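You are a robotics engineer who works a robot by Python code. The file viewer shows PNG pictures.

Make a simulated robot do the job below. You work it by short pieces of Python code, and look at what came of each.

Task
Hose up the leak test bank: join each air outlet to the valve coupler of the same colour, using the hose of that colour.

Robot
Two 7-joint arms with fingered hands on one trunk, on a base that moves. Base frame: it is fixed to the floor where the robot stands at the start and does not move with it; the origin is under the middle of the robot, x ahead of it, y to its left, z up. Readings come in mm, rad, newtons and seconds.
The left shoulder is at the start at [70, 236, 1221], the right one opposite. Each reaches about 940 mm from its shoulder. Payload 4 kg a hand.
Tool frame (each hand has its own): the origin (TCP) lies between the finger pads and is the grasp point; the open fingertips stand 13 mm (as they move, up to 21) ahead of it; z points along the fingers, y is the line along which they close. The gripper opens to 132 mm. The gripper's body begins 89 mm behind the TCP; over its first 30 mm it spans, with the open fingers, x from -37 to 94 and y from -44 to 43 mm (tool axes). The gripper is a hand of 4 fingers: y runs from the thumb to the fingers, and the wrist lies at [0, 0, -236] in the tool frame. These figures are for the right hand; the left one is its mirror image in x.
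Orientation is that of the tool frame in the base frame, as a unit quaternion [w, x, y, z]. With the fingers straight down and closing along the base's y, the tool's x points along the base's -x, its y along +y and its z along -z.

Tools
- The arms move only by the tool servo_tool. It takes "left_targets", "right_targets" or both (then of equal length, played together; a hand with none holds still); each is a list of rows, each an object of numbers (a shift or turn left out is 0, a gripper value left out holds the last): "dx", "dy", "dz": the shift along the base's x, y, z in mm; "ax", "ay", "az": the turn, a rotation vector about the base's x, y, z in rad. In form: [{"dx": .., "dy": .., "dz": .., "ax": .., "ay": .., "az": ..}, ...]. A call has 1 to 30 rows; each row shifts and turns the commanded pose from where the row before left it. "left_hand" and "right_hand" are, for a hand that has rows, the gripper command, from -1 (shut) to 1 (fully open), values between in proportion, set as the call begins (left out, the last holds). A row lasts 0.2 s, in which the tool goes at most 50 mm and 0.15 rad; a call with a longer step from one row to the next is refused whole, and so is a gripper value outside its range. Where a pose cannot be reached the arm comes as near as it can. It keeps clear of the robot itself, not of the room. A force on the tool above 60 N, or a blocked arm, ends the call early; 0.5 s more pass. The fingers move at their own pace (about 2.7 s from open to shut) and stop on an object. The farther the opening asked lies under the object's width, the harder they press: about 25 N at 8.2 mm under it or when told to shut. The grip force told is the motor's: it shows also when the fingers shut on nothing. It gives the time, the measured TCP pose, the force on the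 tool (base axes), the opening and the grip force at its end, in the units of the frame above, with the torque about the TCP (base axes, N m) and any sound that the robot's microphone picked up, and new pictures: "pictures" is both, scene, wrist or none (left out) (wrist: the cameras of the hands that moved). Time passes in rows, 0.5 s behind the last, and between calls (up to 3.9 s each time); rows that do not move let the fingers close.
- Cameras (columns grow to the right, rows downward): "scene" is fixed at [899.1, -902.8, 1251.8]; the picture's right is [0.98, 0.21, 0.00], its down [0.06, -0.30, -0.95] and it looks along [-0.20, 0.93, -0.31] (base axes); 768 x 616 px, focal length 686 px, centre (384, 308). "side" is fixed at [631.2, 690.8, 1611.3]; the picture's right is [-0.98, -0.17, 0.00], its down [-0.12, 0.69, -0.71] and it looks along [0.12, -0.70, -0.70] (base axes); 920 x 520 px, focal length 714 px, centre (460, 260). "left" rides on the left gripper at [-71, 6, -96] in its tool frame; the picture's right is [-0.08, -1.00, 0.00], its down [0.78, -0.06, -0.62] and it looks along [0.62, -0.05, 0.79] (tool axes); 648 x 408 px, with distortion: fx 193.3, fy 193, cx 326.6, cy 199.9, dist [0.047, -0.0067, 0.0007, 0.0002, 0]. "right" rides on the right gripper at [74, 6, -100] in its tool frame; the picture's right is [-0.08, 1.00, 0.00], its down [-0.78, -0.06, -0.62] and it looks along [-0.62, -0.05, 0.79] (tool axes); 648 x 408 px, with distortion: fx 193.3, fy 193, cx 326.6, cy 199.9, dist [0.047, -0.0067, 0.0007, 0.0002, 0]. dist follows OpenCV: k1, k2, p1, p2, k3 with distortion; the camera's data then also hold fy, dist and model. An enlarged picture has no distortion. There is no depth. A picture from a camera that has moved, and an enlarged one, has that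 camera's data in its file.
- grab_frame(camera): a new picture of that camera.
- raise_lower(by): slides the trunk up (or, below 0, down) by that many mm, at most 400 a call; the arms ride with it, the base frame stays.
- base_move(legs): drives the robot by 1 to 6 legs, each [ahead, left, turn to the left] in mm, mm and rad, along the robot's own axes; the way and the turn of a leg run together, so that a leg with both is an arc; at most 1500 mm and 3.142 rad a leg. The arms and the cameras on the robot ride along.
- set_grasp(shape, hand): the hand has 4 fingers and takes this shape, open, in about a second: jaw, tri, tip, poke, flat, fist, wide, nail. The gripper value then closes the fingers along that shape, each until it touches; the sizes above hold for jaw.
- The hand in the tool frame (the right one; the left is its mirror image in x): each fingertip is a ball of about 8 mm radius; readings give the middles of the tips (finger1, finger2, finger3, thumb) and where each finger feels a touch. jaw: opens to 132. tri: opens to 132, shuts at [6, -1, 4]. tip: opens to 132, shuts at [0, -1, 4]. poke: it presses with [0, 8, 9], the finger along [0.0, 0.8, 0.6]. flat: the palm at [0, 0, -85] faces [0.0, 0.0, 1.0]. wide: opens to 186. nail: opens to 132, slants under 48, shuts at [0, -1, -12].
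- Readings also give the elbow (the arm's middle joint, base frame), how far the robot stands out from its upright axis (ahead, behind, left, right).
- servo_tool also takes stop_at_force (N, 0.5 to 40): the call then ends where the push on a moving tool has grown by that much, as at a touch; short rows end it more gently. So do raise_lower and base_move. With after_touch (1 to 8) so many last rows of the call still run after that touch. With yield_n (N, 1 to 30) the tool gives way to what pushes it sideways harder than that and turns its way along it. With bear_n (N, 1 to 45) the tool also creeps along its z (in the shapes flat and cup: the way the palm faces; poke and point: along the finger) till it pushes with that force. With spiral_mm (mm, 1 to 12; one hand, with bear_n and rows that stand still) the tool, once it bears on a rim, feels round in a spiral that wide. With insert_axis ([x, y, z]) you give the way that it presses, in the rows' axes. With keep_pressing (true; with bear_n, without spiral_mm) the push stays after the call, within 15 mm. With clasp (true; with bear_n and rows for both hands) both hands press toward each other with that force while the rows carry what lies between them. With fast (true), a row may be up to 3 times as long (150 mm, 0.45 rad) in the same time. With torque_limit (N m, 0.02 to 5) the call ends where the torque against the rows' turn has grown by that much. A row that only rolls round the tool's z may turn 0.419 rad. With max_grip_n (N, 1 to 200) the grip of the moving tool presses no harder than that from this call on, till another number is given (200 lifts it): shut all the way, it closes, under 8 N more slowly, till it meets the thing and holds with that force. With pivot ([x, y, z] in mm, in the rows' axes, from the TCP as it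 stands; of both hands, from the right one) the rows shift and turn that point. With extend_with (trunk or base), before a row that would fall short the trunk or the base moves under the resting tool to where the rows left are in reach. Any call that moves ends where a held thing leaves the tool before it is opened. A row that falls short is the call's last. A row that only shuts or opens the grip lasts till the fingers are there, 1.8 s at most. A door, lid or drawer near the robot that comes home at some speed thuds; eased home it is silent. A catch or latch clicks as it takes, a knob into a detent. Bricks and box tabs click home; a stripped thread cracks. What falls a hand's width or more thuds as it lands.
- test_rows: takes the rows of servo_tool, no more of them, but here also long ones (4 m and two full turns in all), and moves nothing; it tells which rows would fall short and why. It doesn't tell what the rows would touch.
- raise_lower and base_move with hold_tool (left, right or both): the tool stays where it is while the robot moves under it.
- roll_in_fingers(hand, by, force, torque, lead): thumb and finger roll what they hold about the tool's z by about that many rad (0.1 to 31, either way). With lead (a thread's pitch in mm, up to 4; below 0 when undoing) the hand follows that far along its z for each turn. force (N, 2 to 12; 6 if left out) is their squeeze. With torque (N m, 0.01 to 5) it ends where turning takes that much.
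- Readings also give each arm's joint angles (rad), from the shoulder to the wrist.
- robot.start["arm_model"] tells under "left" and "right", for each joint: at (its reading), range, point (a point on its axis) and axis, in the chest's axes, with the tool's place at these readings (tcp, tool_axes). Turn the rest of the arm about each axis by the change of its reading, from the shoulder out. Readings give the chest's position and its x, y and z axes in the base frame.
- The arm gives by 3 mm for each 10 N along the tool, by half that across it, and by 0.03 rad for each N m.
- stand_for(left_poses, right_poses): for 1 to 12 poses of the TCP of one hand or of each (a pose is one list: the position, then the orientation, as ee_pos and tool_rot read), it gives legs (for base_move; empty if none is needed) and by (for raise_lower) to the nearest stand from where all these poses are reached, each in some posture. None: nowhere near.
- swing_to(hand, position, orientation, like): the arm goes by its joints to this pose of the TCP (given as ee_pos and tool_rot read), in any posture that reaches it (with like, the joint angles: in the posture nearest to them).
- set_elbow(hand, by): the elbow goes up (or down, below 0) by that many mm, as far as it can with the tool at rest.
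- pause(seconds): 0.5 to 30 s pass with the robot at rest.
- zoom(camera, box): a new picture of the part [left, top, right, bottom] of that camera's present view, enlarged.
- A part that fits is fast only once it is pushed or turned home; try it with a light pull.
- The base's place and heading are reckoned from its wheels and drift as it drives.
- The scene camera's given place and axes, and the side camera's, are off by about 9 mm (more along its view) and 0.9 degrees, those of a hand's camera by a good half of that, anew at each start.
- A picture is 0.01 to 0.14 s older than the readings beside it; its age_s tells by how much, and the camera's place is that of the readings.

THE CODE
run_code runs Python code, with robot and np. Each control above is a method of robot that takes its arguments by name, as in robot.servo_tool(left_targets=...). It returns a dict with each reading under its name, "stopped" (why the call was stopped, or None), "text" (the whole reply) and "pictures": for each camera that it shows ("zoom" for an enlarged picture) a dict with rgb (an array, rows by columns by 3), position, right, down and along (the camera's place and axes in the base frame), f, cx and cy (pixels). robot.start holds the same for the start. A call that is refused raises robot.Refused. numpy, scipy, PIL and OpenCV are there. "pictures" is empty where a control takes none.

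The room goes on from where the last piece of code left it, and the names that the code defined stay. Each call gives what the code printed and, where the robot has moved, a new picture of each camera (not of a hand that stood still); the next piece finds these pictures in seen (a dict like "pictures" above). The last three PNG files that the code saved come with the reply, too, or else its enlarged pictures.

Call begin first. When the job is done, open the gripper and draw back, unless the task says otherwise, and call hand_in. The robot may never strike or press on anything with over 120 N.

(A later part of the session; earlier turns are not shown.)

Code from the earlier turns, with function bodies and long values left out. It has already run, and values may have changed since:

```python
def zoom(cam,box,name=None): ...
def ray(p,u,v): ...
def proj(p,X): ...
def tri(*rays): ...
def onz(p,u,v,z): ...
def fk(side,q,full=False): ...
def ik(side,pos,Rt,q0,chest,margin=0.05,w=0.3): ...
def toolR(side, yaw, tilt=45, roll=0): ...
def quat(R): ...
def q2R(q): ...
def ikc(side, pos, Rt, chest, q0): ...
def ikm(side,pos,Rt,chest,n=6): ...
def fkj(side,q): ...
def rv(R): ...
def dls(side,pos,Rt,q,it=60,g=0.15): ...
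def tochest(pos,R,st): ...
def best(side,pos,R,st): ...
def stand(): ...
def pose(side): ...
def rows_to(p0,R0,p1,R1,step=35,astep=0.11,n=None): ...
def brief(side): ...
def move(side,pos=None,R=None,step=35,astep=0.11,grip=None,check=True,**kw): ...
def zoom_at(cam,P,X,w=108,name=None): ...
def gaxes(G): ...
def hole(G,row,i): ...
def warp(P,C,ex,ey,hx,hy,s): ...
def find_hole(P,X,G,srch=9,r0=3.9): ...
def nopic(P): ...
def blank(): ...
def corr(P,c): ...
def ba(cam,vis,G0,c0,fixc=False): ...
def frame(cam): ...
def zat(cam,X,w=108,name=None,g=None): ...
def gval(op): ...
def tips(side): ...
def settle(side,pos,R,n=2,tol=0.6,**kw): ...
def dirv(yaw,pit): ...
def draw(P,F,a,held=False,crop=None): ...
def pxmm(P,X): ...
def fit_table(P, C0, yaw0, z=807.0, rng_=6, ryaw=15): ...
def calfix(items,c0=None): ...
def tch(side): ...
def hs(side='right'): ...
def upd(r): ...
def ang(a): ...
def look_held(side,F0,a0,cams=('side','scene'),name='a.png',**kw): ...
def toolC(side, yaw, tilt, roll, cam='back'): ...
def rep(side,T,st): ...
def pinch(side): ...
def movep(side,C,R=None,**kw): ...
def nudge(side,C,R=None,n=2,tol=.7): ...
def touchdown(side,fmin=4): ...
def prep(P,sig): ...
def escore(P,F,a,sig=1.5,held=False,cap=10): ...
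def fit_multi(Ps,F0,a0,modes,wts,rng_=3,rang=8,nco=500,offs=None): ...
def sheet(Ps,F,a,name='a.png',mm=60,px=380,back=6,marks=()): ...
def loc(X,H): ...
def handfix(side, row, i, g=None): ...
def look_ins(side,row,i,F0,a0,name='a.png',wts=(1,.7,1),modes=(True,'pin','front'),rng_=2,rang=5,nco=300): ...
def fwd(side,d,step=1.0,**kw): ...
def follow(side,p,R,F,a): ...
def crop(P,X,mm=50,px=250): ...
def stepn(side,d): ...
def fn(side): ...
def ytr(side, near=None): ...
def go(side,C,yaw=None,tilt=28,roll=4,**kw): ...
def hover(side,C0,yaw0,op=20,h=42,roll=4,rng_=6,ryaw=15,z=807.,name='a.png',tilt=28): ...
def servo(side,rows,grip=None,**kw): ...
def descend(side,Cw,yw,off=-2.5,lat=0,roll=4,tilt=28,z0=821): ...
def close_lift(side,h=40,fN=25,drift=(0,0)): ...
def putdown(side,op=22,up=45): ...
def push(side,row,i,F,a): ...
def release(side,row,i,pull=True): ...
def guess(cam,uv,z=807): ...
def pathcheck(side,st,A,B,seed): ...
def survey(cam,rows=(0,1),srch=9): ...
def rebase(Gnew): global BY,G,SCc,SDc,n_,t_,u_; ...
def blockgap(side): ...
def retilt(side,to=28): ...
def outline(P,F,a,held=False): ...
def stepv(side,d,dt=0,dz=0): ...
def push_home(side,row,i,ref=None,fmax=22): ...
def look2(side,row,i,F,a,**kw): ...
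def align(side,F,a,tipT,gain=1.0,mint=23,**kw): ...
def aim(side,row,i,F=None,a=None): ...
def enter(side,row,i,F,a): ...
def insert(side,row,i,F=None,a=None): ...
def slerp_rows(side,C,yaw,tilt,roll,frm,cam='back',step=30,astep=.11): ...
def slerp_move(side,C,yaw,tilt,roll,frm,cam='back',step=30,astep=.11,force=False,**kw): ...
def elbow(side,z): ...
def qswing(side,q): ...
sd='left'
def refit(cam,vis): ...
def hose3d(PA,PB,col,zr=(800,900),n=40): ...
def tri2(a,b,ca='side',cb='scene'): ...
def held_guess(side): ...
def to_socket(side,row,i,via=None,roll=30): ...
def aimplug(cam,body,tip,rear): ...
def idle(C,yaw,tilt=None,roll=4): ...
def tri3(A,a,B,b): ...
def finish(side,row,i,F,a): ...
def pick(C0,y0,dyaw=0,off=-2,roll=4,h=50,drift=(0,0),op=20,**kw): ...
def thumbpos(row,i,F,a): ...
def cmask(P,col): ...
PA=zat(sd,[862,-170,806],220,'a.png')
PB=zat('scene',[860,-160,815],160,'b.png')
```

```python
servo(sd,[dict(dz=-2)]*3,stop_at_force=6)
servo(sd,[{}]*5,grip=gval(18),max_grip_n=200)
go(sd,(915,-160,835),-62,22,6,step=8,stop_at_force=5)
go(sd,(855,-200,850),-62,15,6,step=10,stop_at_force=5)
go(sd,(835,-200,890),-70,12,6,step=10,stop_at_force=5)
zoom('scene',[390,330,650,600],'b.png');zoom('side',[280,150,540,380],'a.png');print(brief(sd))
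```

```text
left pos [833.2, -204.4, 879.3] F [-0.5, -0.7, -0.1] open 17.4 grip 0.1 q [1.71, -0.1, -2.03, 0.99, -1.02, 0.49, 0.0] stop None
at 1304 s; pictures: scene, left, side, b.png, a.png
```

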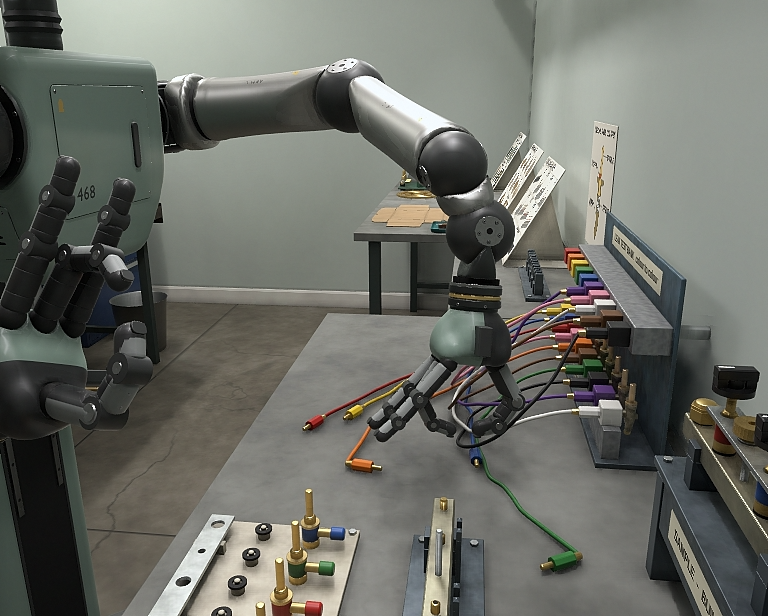

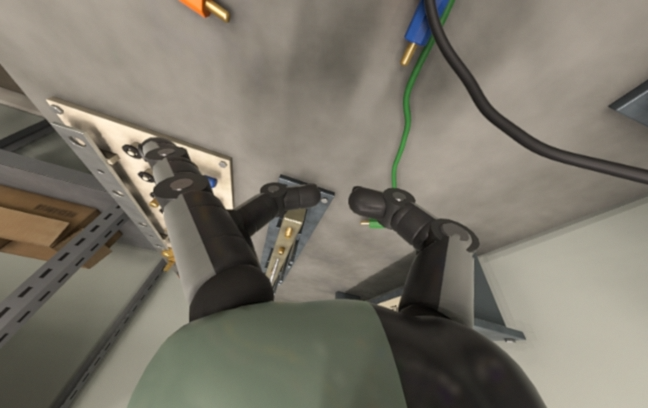

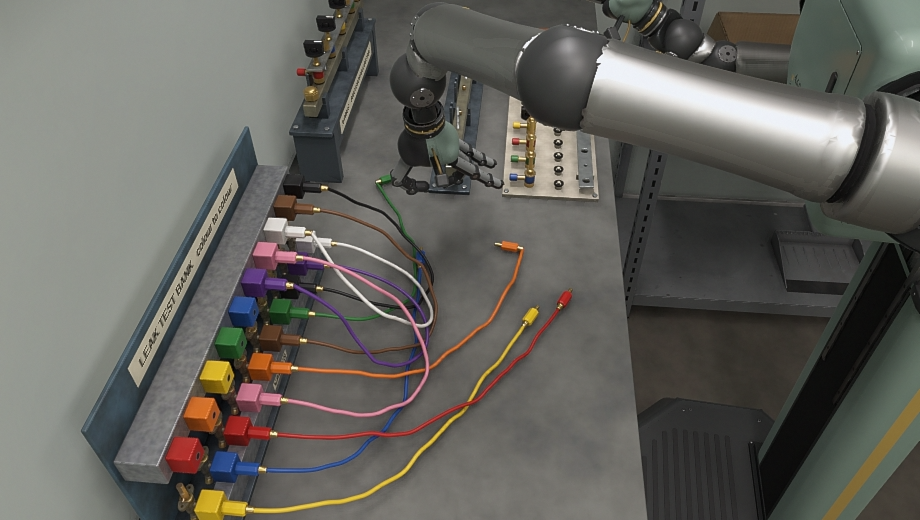

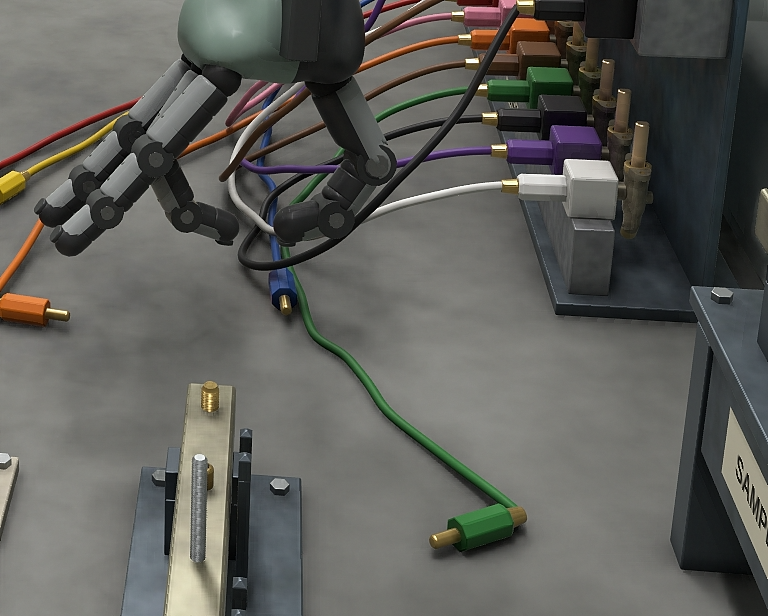

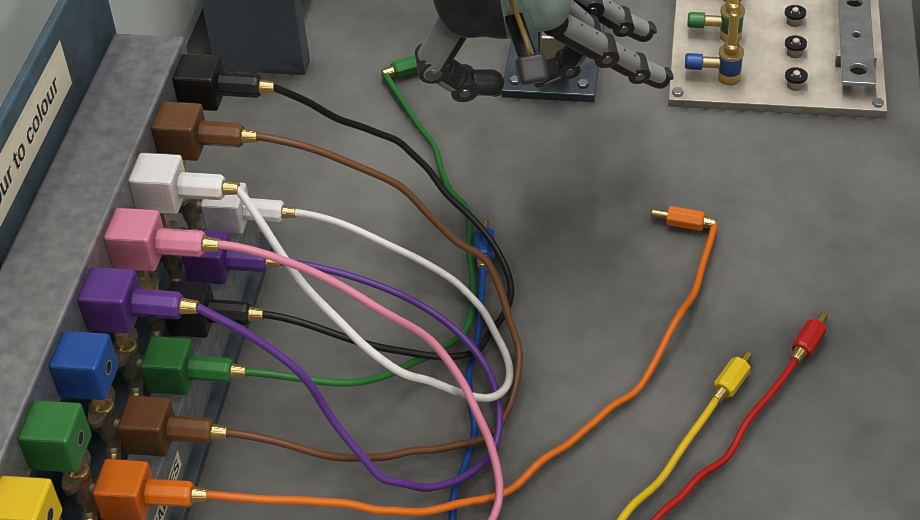

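```python
go(sd,(885,-215,875),-75,24,4,step=12,grip=gval(13),stop_at_force=5)
PA=zat(sd,[890,-215,806],220,'a.png');PB=zat('scene',[895,-215,815],160,None)
H3=[onz(PA,*o[0],805) for o in hose3d(PA,PB,'green',zr=(800,830))];print(np.round(H3));print(brief(sd))
```

```text
[[ 875. -167.  805.]
 [ 881. -173.  805.]
 [ 885. -180.  805.]
 [ 890. -189.  805.]
 [ 895. -199.  805.]
 [ 900. -211.  805.]
 [ 907. -224.  805.]
 [ 919. -237.  805.]
 [ 931. -254.  805.]
 [ 947. -275.  805.]]
left pos [882.6, -220.5, 864.2] F [0.1, 0.2, -0.2] open 13.0 grip 0.1 q [1.62, -0.06, -2.02, 0.88, -0.82, 0.48, -0.14] stop None
at 1306 s; pictures: scene, left, side, a.png
```

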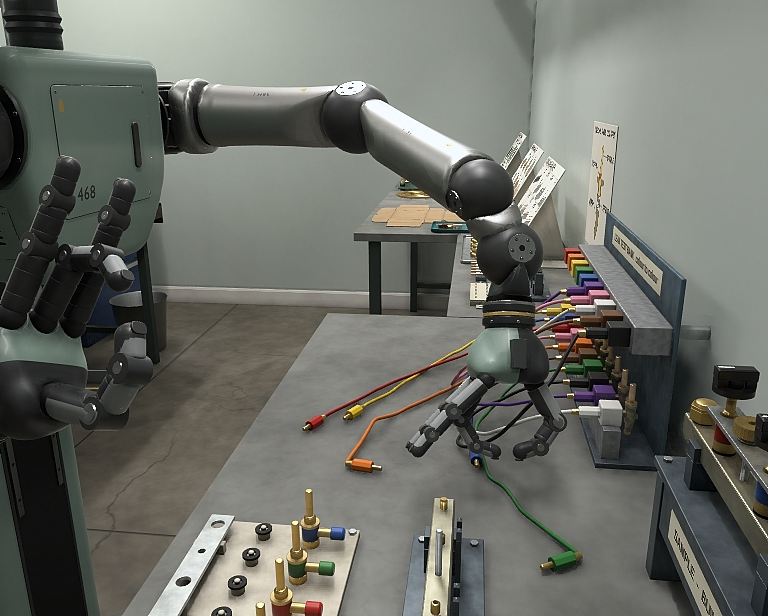

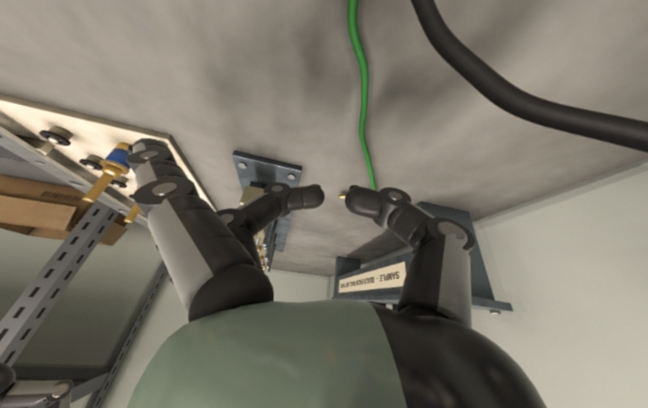

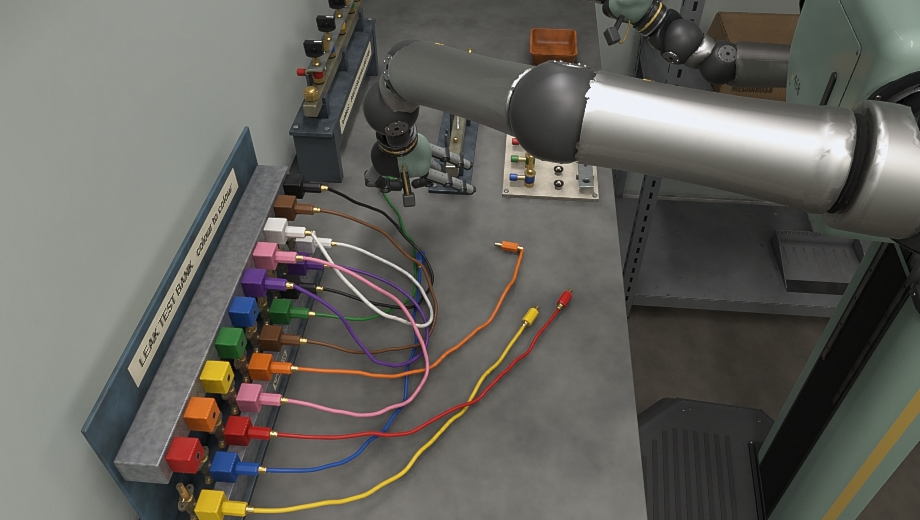

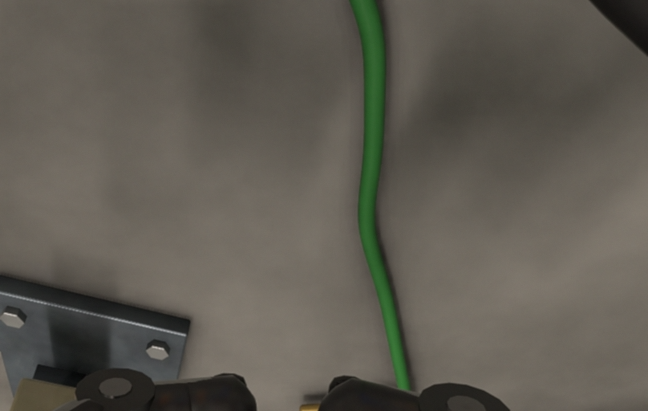

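```python
go(sd,(900,-211,845),-72,18,4,step=10,stop_at_force=5)
go(sd,(900,-211,822),-72,18,4,step=6,stop_at_force=6)
t=touchdown(sd)
servo(sd,[{}]*6,grip=-1,max_grip_n=6);print(hs(sd))
servo(sd,[dict(dz=2)]*3+[dict(dz=6,dx=-2,dy=2)]*4,stop_at_force=8)
servo(sd,[{}]*3,grip=-1,max_grip_n=14)
go(sd,(860,-185,875),-72,14,8,step=8,stop_at_force=5)
go(sd,(810,-165,900),-70,12,12,step=8,stop_at_force=5)
zoom('scene',[350,330,650,600],'b.png');zat(sd,pinch(sd),170,'a.png');print(brief(sd))
```

```text
down: finger [ 886.73 -215.89  809.68] thumb [ 914.45 -206.51  809.68] idle z [809.85 824.64] F [-0.57, 0.64, 5.47] [None, None, None, [-5.7, -17.0, -5.0]]
pos [897.0, -214.2, 799.2] F [0.3, -0.2, 5.7] open 0.0 grip 5.7 tips [[-23.1, 95.6, -6.5], [-0.1, 5.9, -10.3], [22.7, 81.8, 2.0], [-0.7, -10.1, -12.4]] touch [[-25.4, 94.6, 0.2], None, None, None] stop None
left pos [807.7, -168.8, 890.8] F [-1.1, 0.3, -0.6] open 0.0 grip 6.2 q [1.71, 0.05, -1.94, 1.14, -1.08, 0.5, -0.02] stop None
at 1327 s; pictures: scene, left, side, b.png, a.png
```

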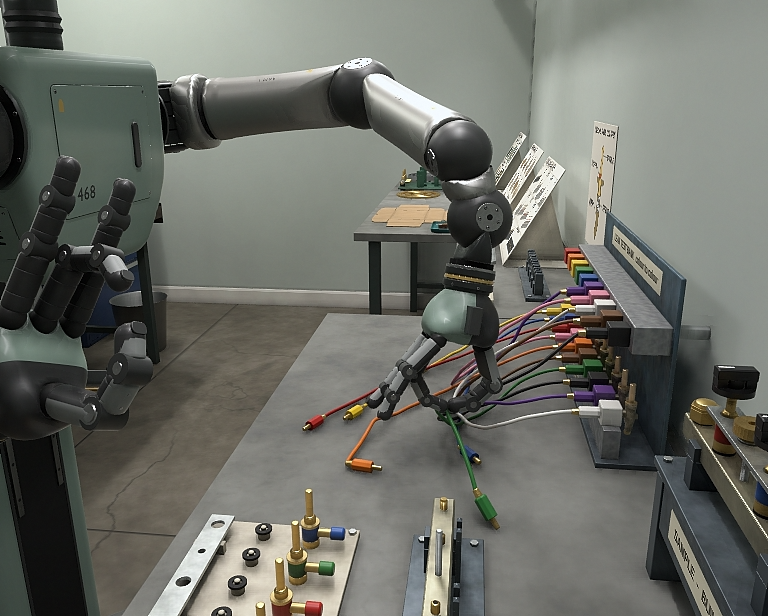

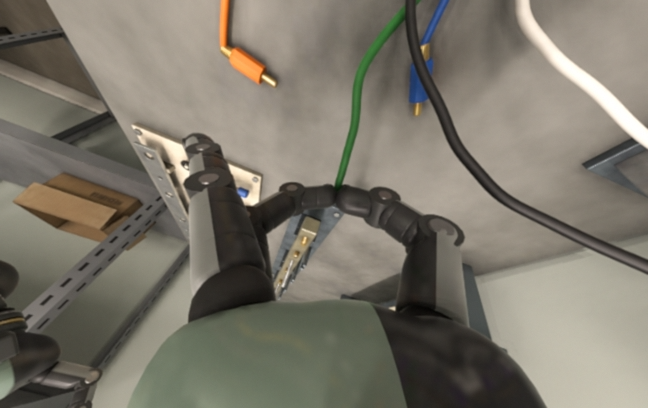

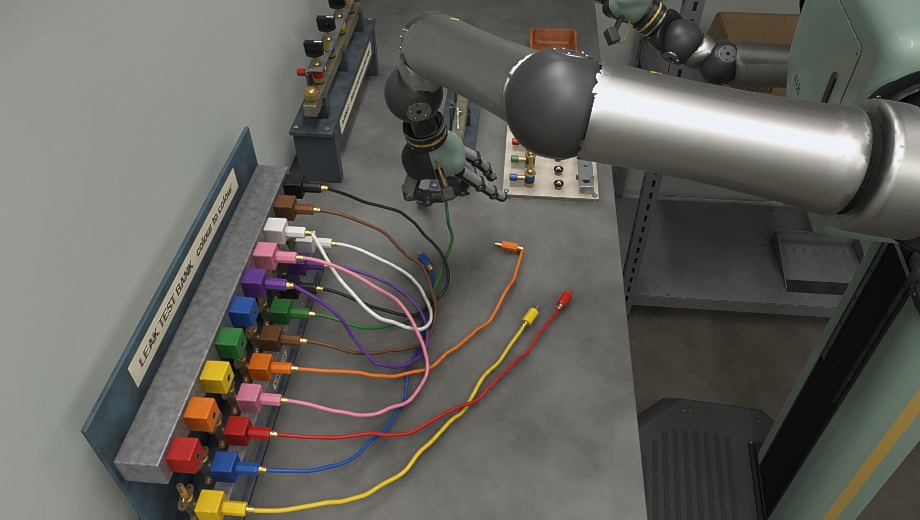

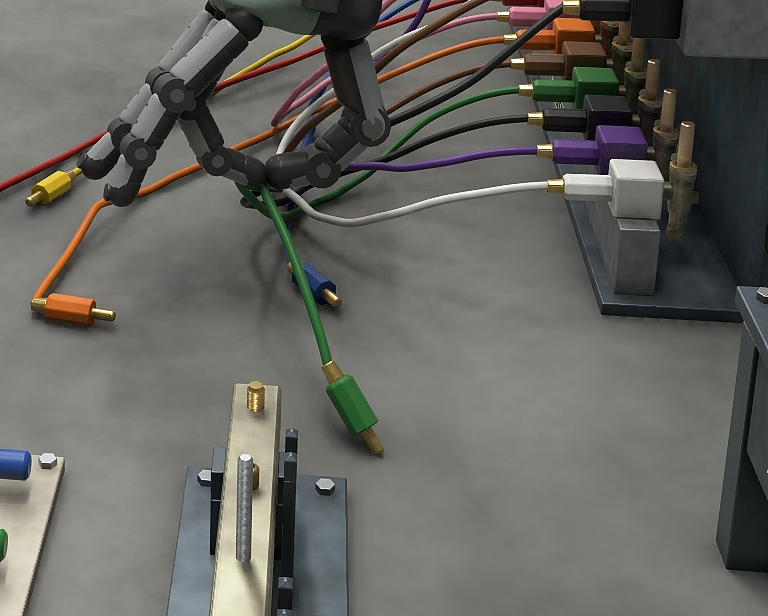

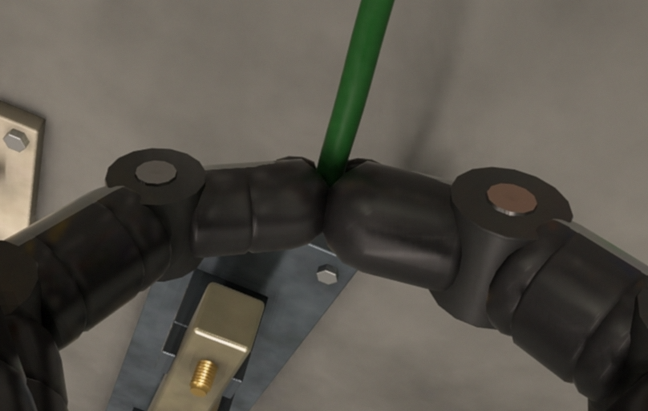

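```python
go(sd,(765,-150,955),-85,10,12,step=8,stop_at_force=4)
go(sd,(680,-60,965),-115,8,12,step=10,astep=.06,stop_at_force=4);print(hs(sd))
zoom('scene',[280,270,660,540],'a.png')
go(sd,(650,70,965),-135,8,12,step=10,astep=.06,stop_at_force=4);print(hs(sd))
zoom('scene',[280,270,660,540],'b.png');print(brief(sd))
```

```text
pos [676.5, -59.9, 953.4] F [1.0, -0.3, -0.7] open 0.0 grip 6.2 tips [[-24.1, 84.9, 0.7], [-0.1, 5.9, -10.3], [23.8, 77.2, 3.3], [-0.7, -10.1, -12.4]] touch None stop None
pos [645.8, 71.8, 952.3] F [-0.4, -0.3, -0.1] open 0.0 grip 6.6 tips [[-24.1, 84.9, 0.7], [-0.1, 5.9, -10.3], [23.0, 78.1, 4.1], [-0.7, -10.1, -12.4]] touch None stop None
left pos [645.8, 71.8, 952.3] F [-0.4, -0.3, -0.1] open 0.0 grip 6.6 q [2.11, 0.54, -2.16, 2.0, -1.23, 0.53, -1.0] stop None
at 1343 s; pictures: scene, left, side, a.png, b.png
```

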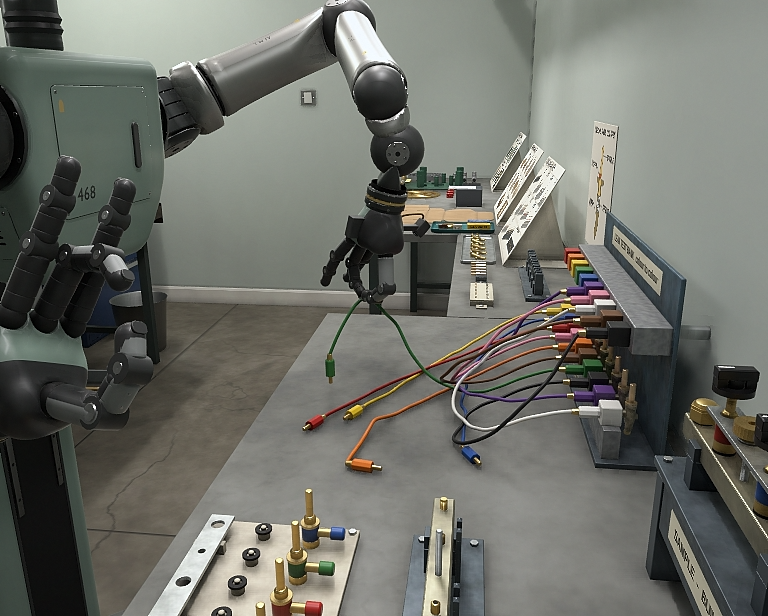

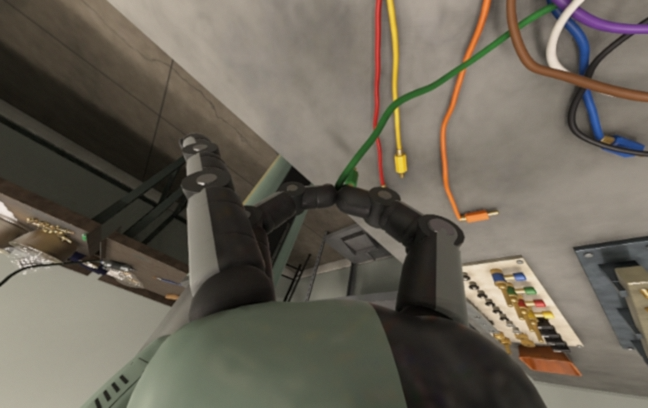

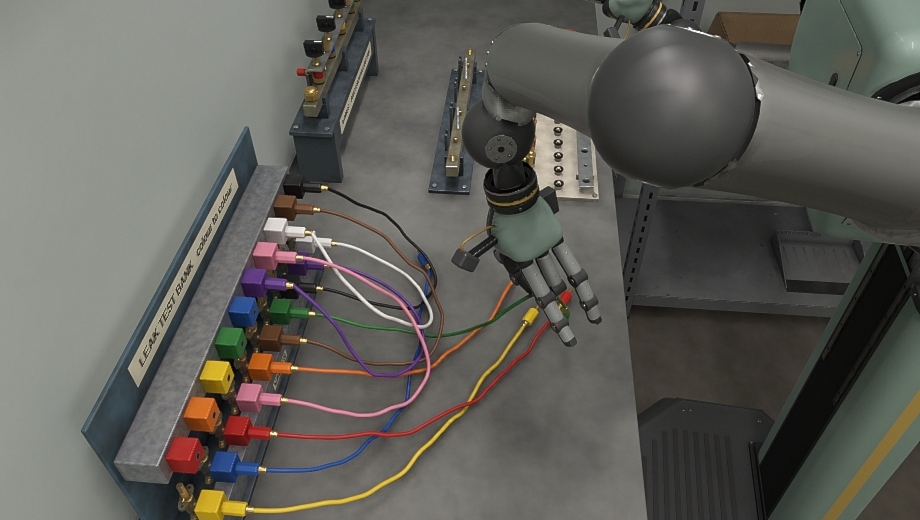

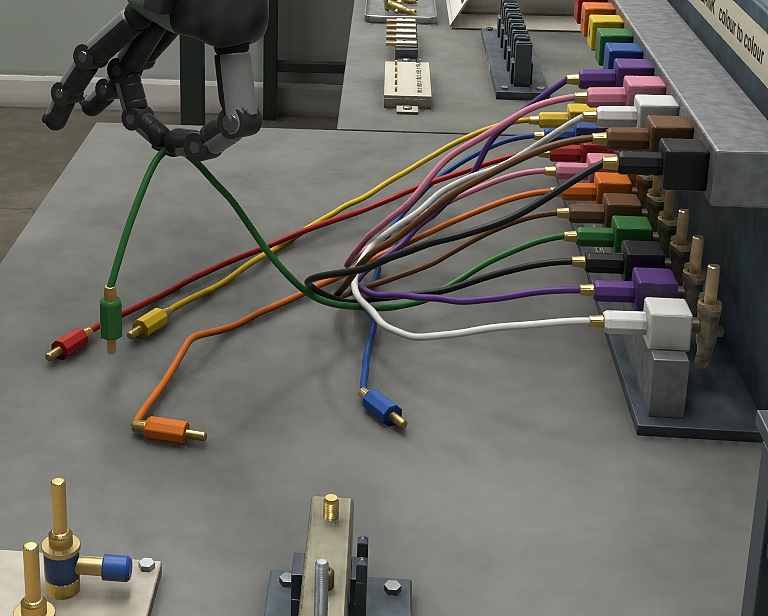

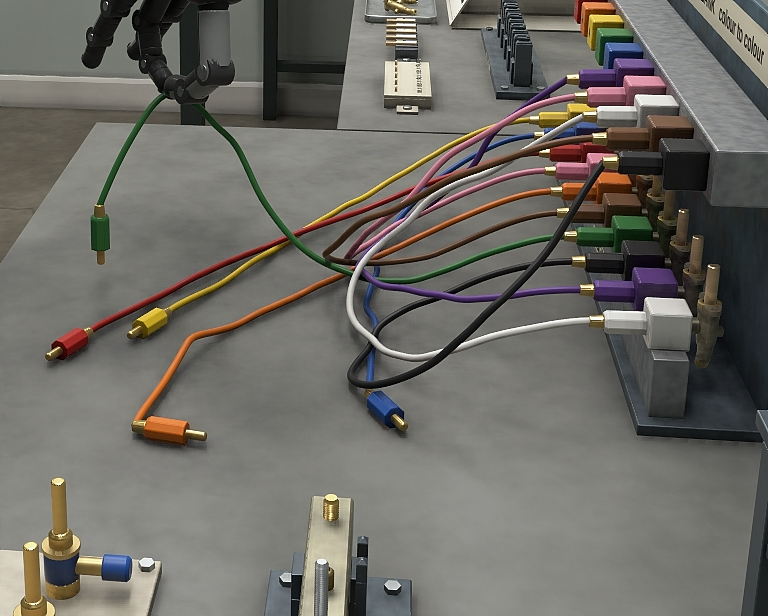

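```python
go(sd,(690,235,960),-125,8,8,step=10,astep=.06,stop_at_force=4);print(hs(sd))
go(sd,(698,255,900),-120,8,6,step=8,astep=.06,stop_at_force=4)
go(sd,(708,285,840),-120,8,6,step=8,astep=.06,stop_at_force=4);print(hs(sd))
zoom('scene',[280,270,660,540],'a.png');print(brief(sd))
```

```text
STOPPED stopped in row 9 (left hand): the force on the tool changed by as much as was asked; the commanded pose now lies on the row's line, as far along as the tool got pos [666.2, 150.2, 950.3] F [2.1, -1.5, -2.5] open 0.0 grip 14.1 tips [[-23.4, 86.3, 0.7], [0.1, 4.7, -9.0], [23.0, 78.1, 4.1], [-0.6, -9.3, -11.1]] touch None stop stopped in row 9 (left hand): the force on the tool changed by as much as was asked; the commanded pose now lies on the row's line, as far along as the tool got
Traceback (most recent call last):
  File "code145", line 1, in <module>
    go(sd,(690,235,960),-125,8,8,step=10,astep=.06,stop_at_force=4);print(hs(sd))
    ~~^^^^^^^^^^^^^^^^^^^^^^^^^^^^^^^^^^^^^^^^^^^^^^^^^^^^^^^^^^^^^
  File "code45", line 30, in go
    slerp_move(side,C,yaw,tilt,roll,fr,**kw);YAW[side]=yaw
    ~~~~~~~~~~^^^^^^^^^^^^^^^^^^^^^^^^^^^^^^
  File "code74", line 17, in slerp_move
    if r['stopped']: print('STOPPED',r['stopped'],hs(side));raise RuntimeError('stopped')
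                                                            ^^^^^^^^^^^^^^^^^^^^^^^^^^^^^
RuntimeError: stopped
at 1348 s; pictures: scene, left, side
```

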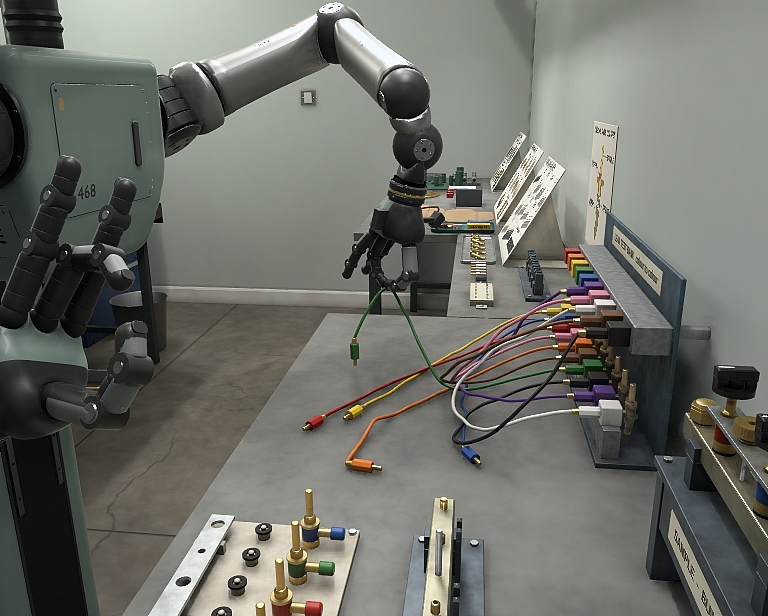

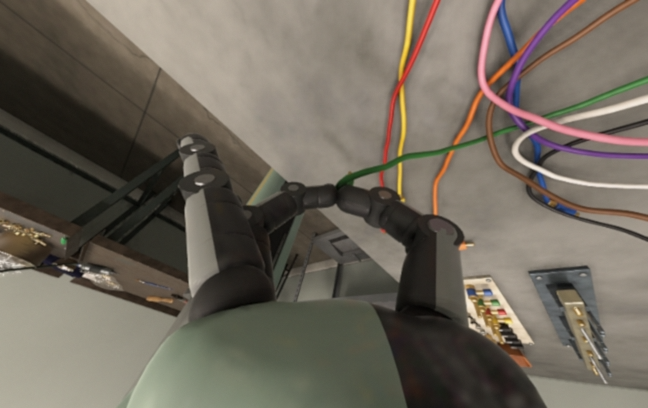

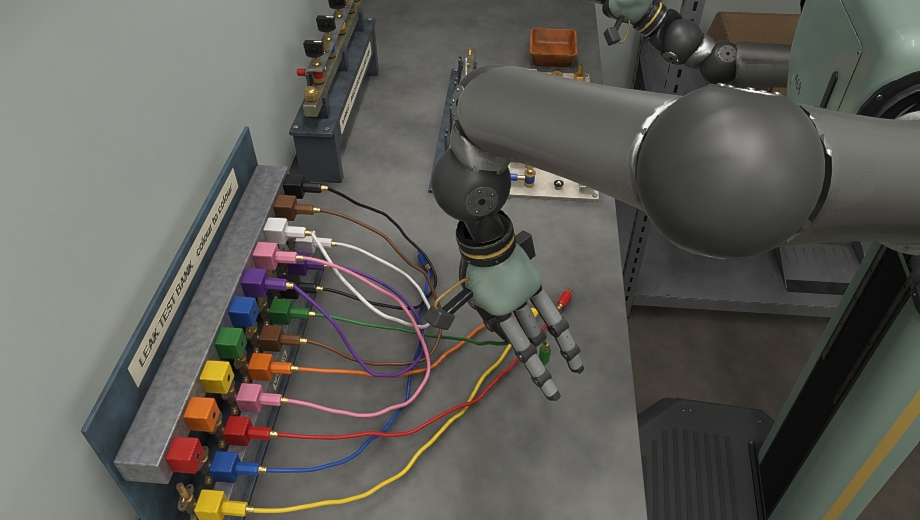

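```python
zat('scene',[810,50,840],130,'a.png');zat('side',[810,60,840],160,'b.png');zat(sd,[810,50,840],170,'c.png');print(robot.pause(seconds=.5)['left_mean force'])
```

```text
[1.77, -2.17, -2.15]
at 1349 s; pictures: scene, side, a.png, b.png, c.png
```

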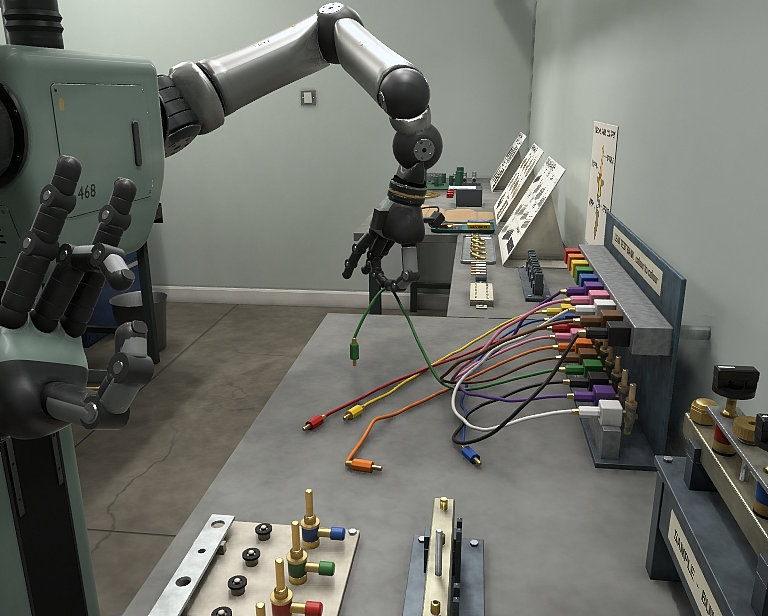

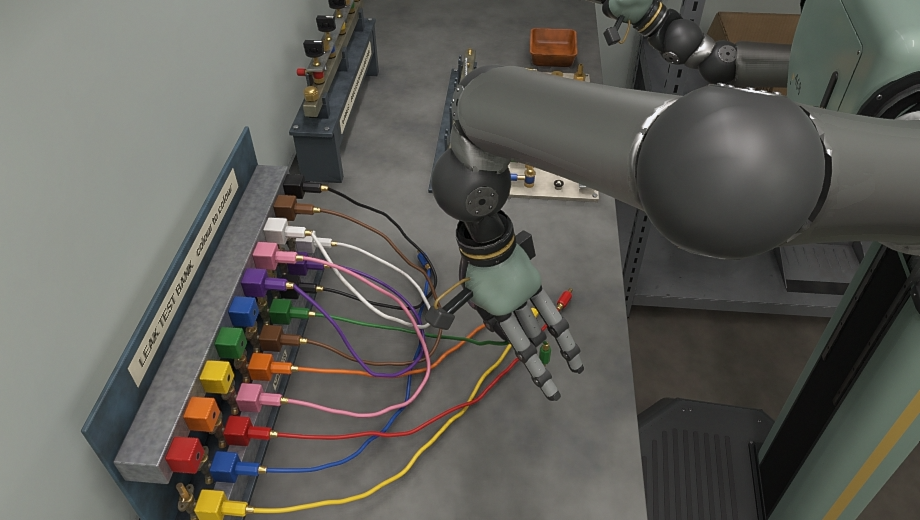

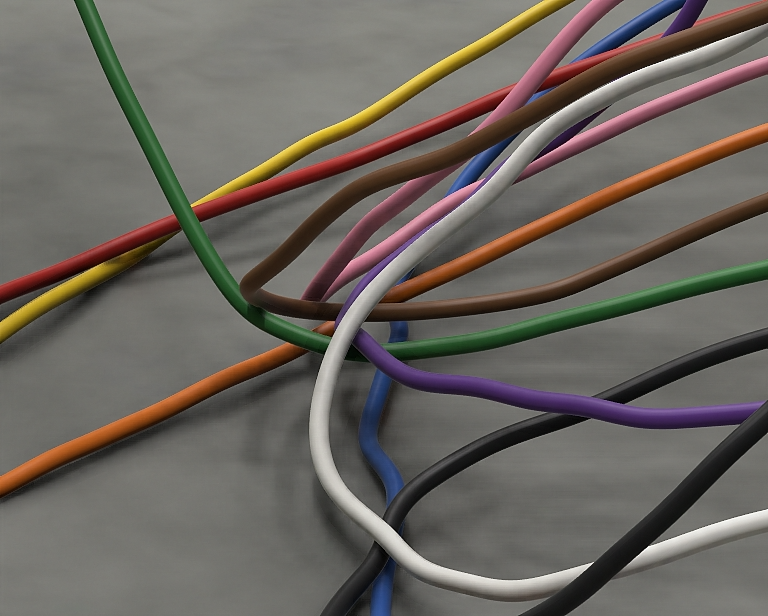

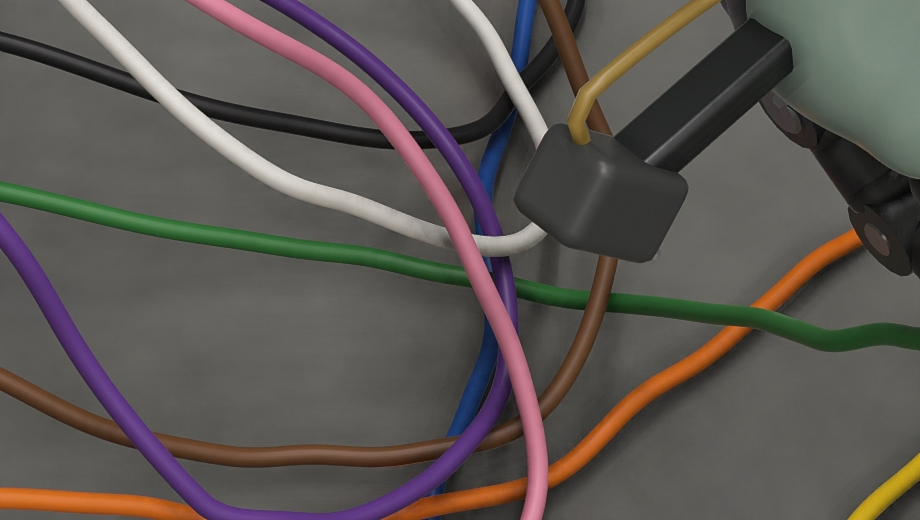

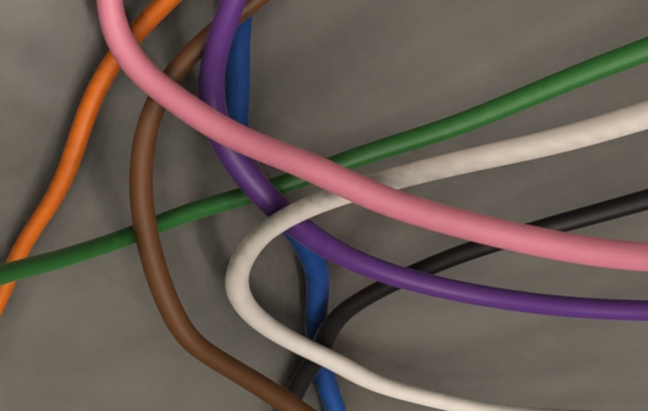

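```python
p=pinch(sd);movep(sd,p+[9,-6,-12],step=5);print(robot.pause(seconds=.5)['left_mean force'],pinch(sd))
A=zat('scene',[780,70,870],200,'a.png');B=zat('side',[790,70,860],240,'b.png')
for o in hose3d(B,A,'green',zr=(800,980),n=60): print(o)
```

```text
[-0.06, -0.1, 0.09] [677.73 140.67 950.47]
((0, 194), [], 5.1)
((58, 210), [], 1.4)
((143, 241), [[909.0, 73.0, 852.0]], 1.7)
((195, 274), [[889.0, 77.0, 842.0]], 4.9)
((250, 298), [[869.0, 77.0, 832.0]], 4.6)
((306, 322), [[849.0, 77.0, 822.0]], 4.5)
((742, 326), [], 4.5)
((871, 332), [[644.0, 71.0, 852.0], [643.0, 96.0, 883.0], [643.0, 101.0, 890.0]], 4.5)
((361, 348), [[828.0, 81.0, 816.0]], 1.6)
((702, 373), [[694.0, 150.0, 918.0]], 4.7)
((414, 391), [], 4.4)
((889, 401), [[635.0, 93.0, 842.0], [635.0, 111.0, 866.0]], 6.5)
((663, 421), [[705.0, 154.0, 896.0]], 4.6)
((481, 429), [[778.0, 107.0, 813.0]], 4.5)
((542, 448), [[753.0, 121.0, 826.0], [752.0, 123.0, 829.0]], 4.5)
((602, 453), [[728.0, 138.0, 851.0]], 3.8)
at 1352 s; pictures: scene, left, side, a.png, b.png
```

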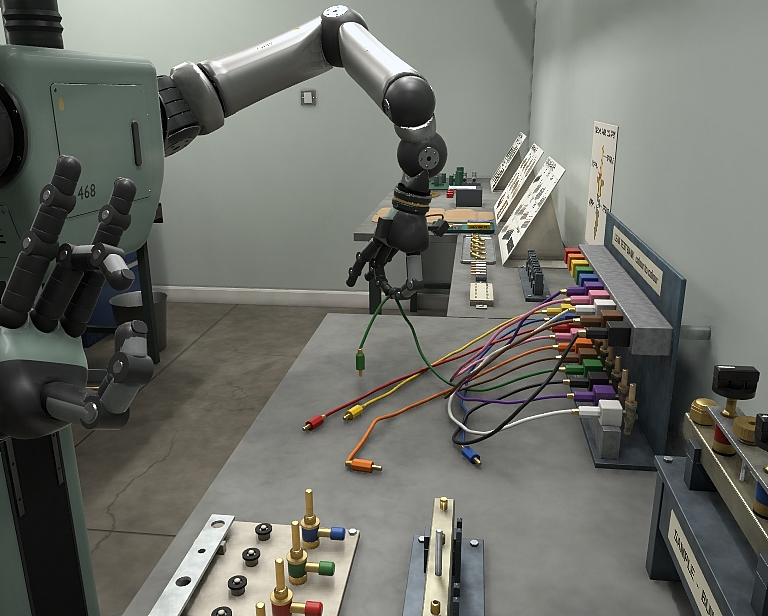

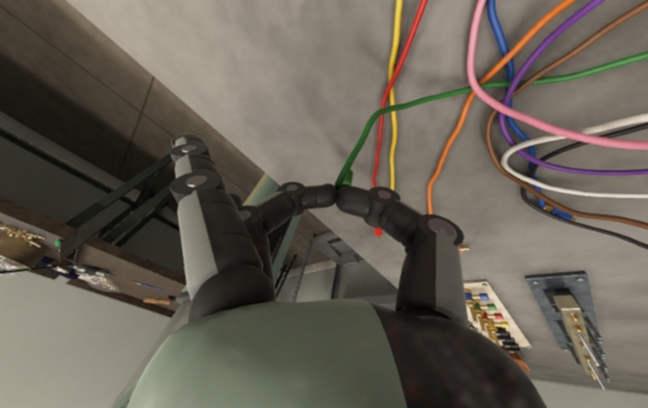

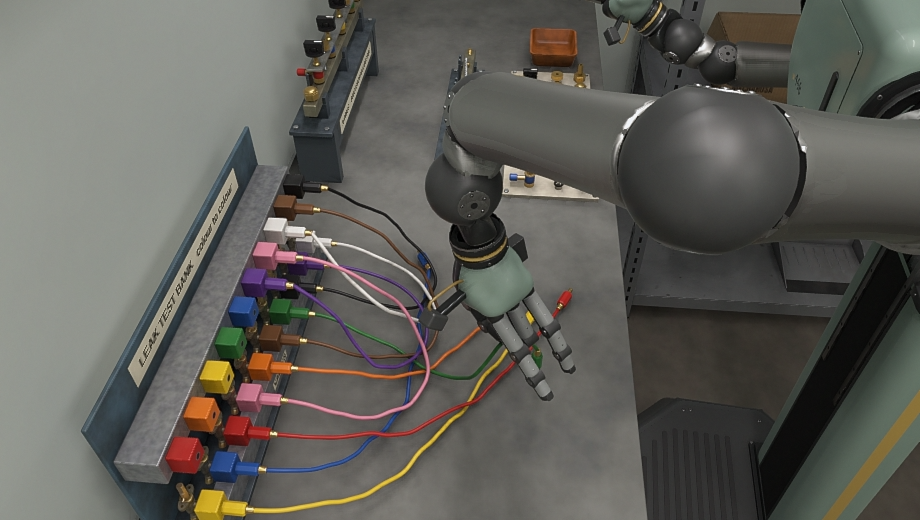

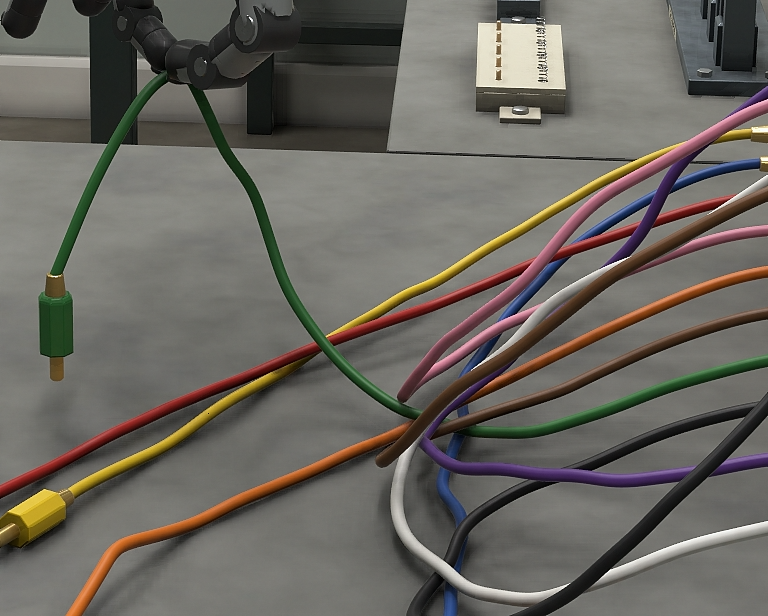

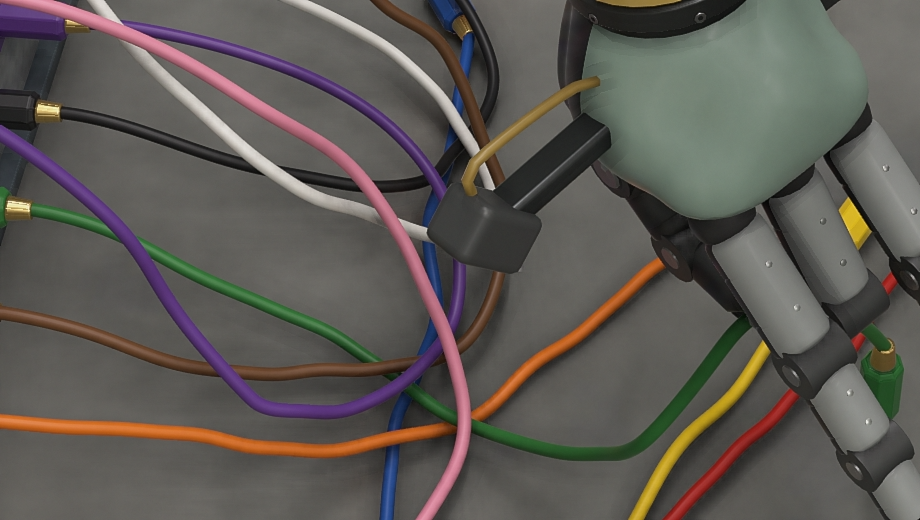

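```python
go(sd,(710,220,948),-120,8,8,step=8,astep=.06,stop_at_force=3);print(hs(sd))
go(sd,(715,250,900),-115,8,6,step=8,astep=.06,stop_at_force=3)
go(sd,(715,280,845),-115,8,6,step=8,astep=.06,stop_at_force=3);print(hs(sd))
zoom('scene',[280,270,660,540],'a.png');print(brief(sd))
```

```text
pos [706.6, 221.1, 936.6] F [-0.4, -1.1, -0.2] open 0.0 grip 6.1 tips [[-22.7, 87.1, -1.3], [0.2, 5.6, -8.5], [23.1, 77.1, 4.0], [0.4, -8.5, -11.4]] touch None stop None
pos [711.5, 279.8, 834.7] F [-0.2, 0.1, 0.5] open 0.0 grip 6.2 tips [[-22.7, 87.1, -1.3], [0.2, 5.6, -8.5], [22.9, 77.6, 3.9], [0.0, -9.8, -12.4]] touch None stop None
left pos [711.5, 279.8, 834.7] F [-0.2, 0.1, 0.5] open 0.0 grip 6.2 q [1.83, 0.96, -2.23, 1.61, -1.19, 0.29, -1.38] stop None
at 1362 s; pictures: scene, left, side, a.png
```

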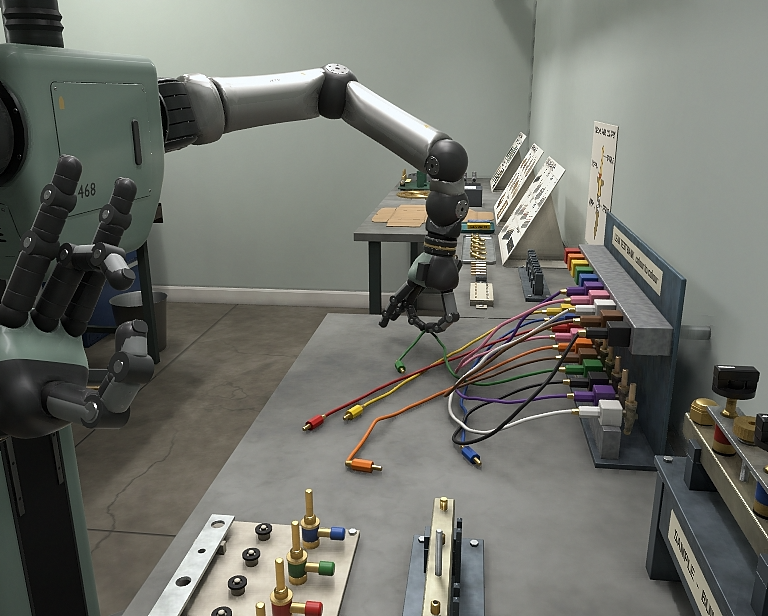

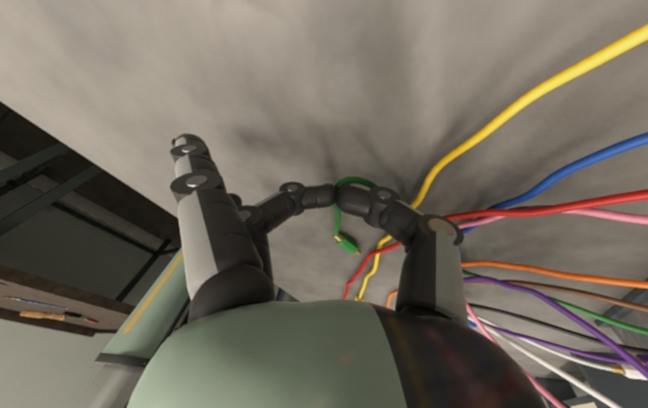

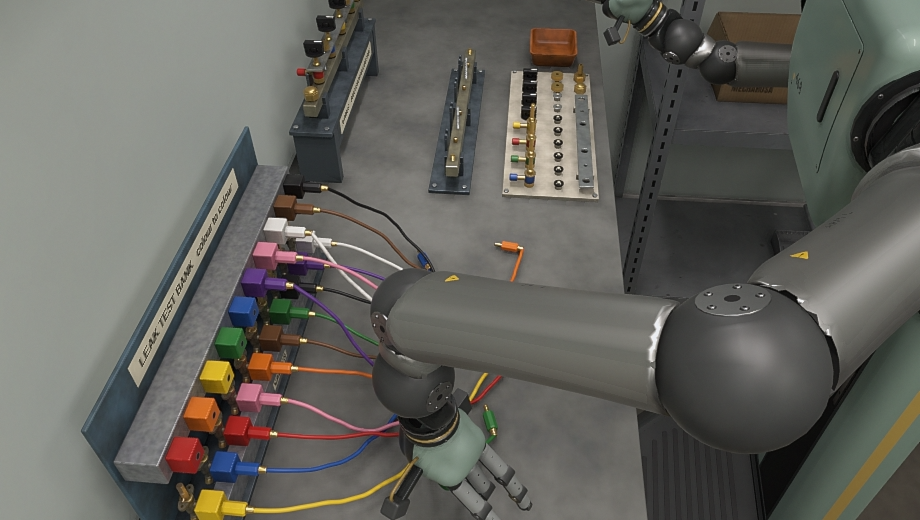

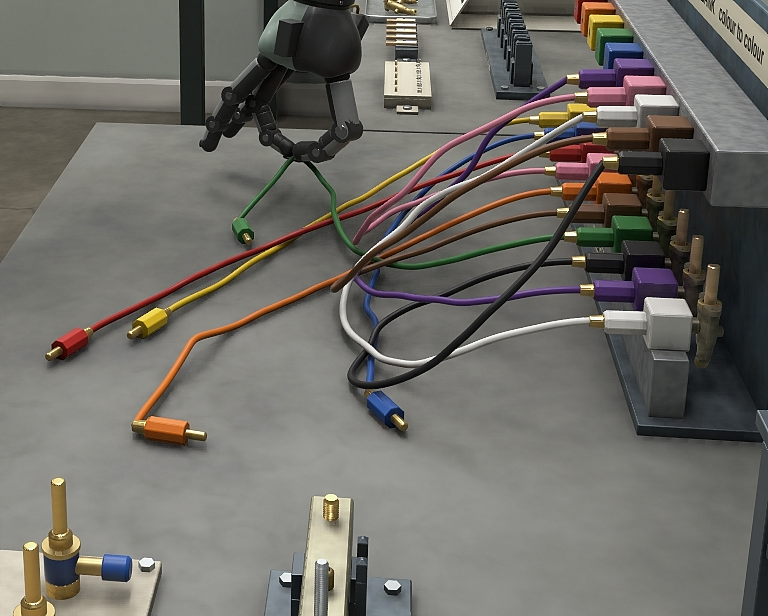

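```python
go(sd,(715,283,825),-115,8,6,step=6,stop_at_force=3)
servo(sd,[{}]*5,grip=gval(22),max_grip_n=200)
go(sd,(700,280,900),-110,10,6,step=12)
go(sd,(690,0,950),-80,15,6,step=25)
C0,y0=aimplug('scene',(470,454),(480,464),(461,445));print(C0,y0)
go(sd,(815,-140,900),-55,15,4,step=20,grip=gval(20))
V=zat(sd,C0,200,'a.png');print(fit_table(V,C0,y0,809.,10,20),brief(sd));zoom('scene',[280,270,660,540],'b.png');
```

```text
[ 834.43 -109.85  809.  ] -57.20791881715583
(array([ 835.14, -110.78,  809.  ]), np.float64(-55.60429729291654), np.float64(0.7234693806750018)) left pos [815.5, -145.0, 890.3] F [0.3, -0.5, -0.1] open 20.9 grip 0.1 q [1.69, 0.21, -1.82, 1.41, -1.1, 0.15, 0.28] stop None
at 1373 s; pictures: scene, left, side, a.png, b.png
```

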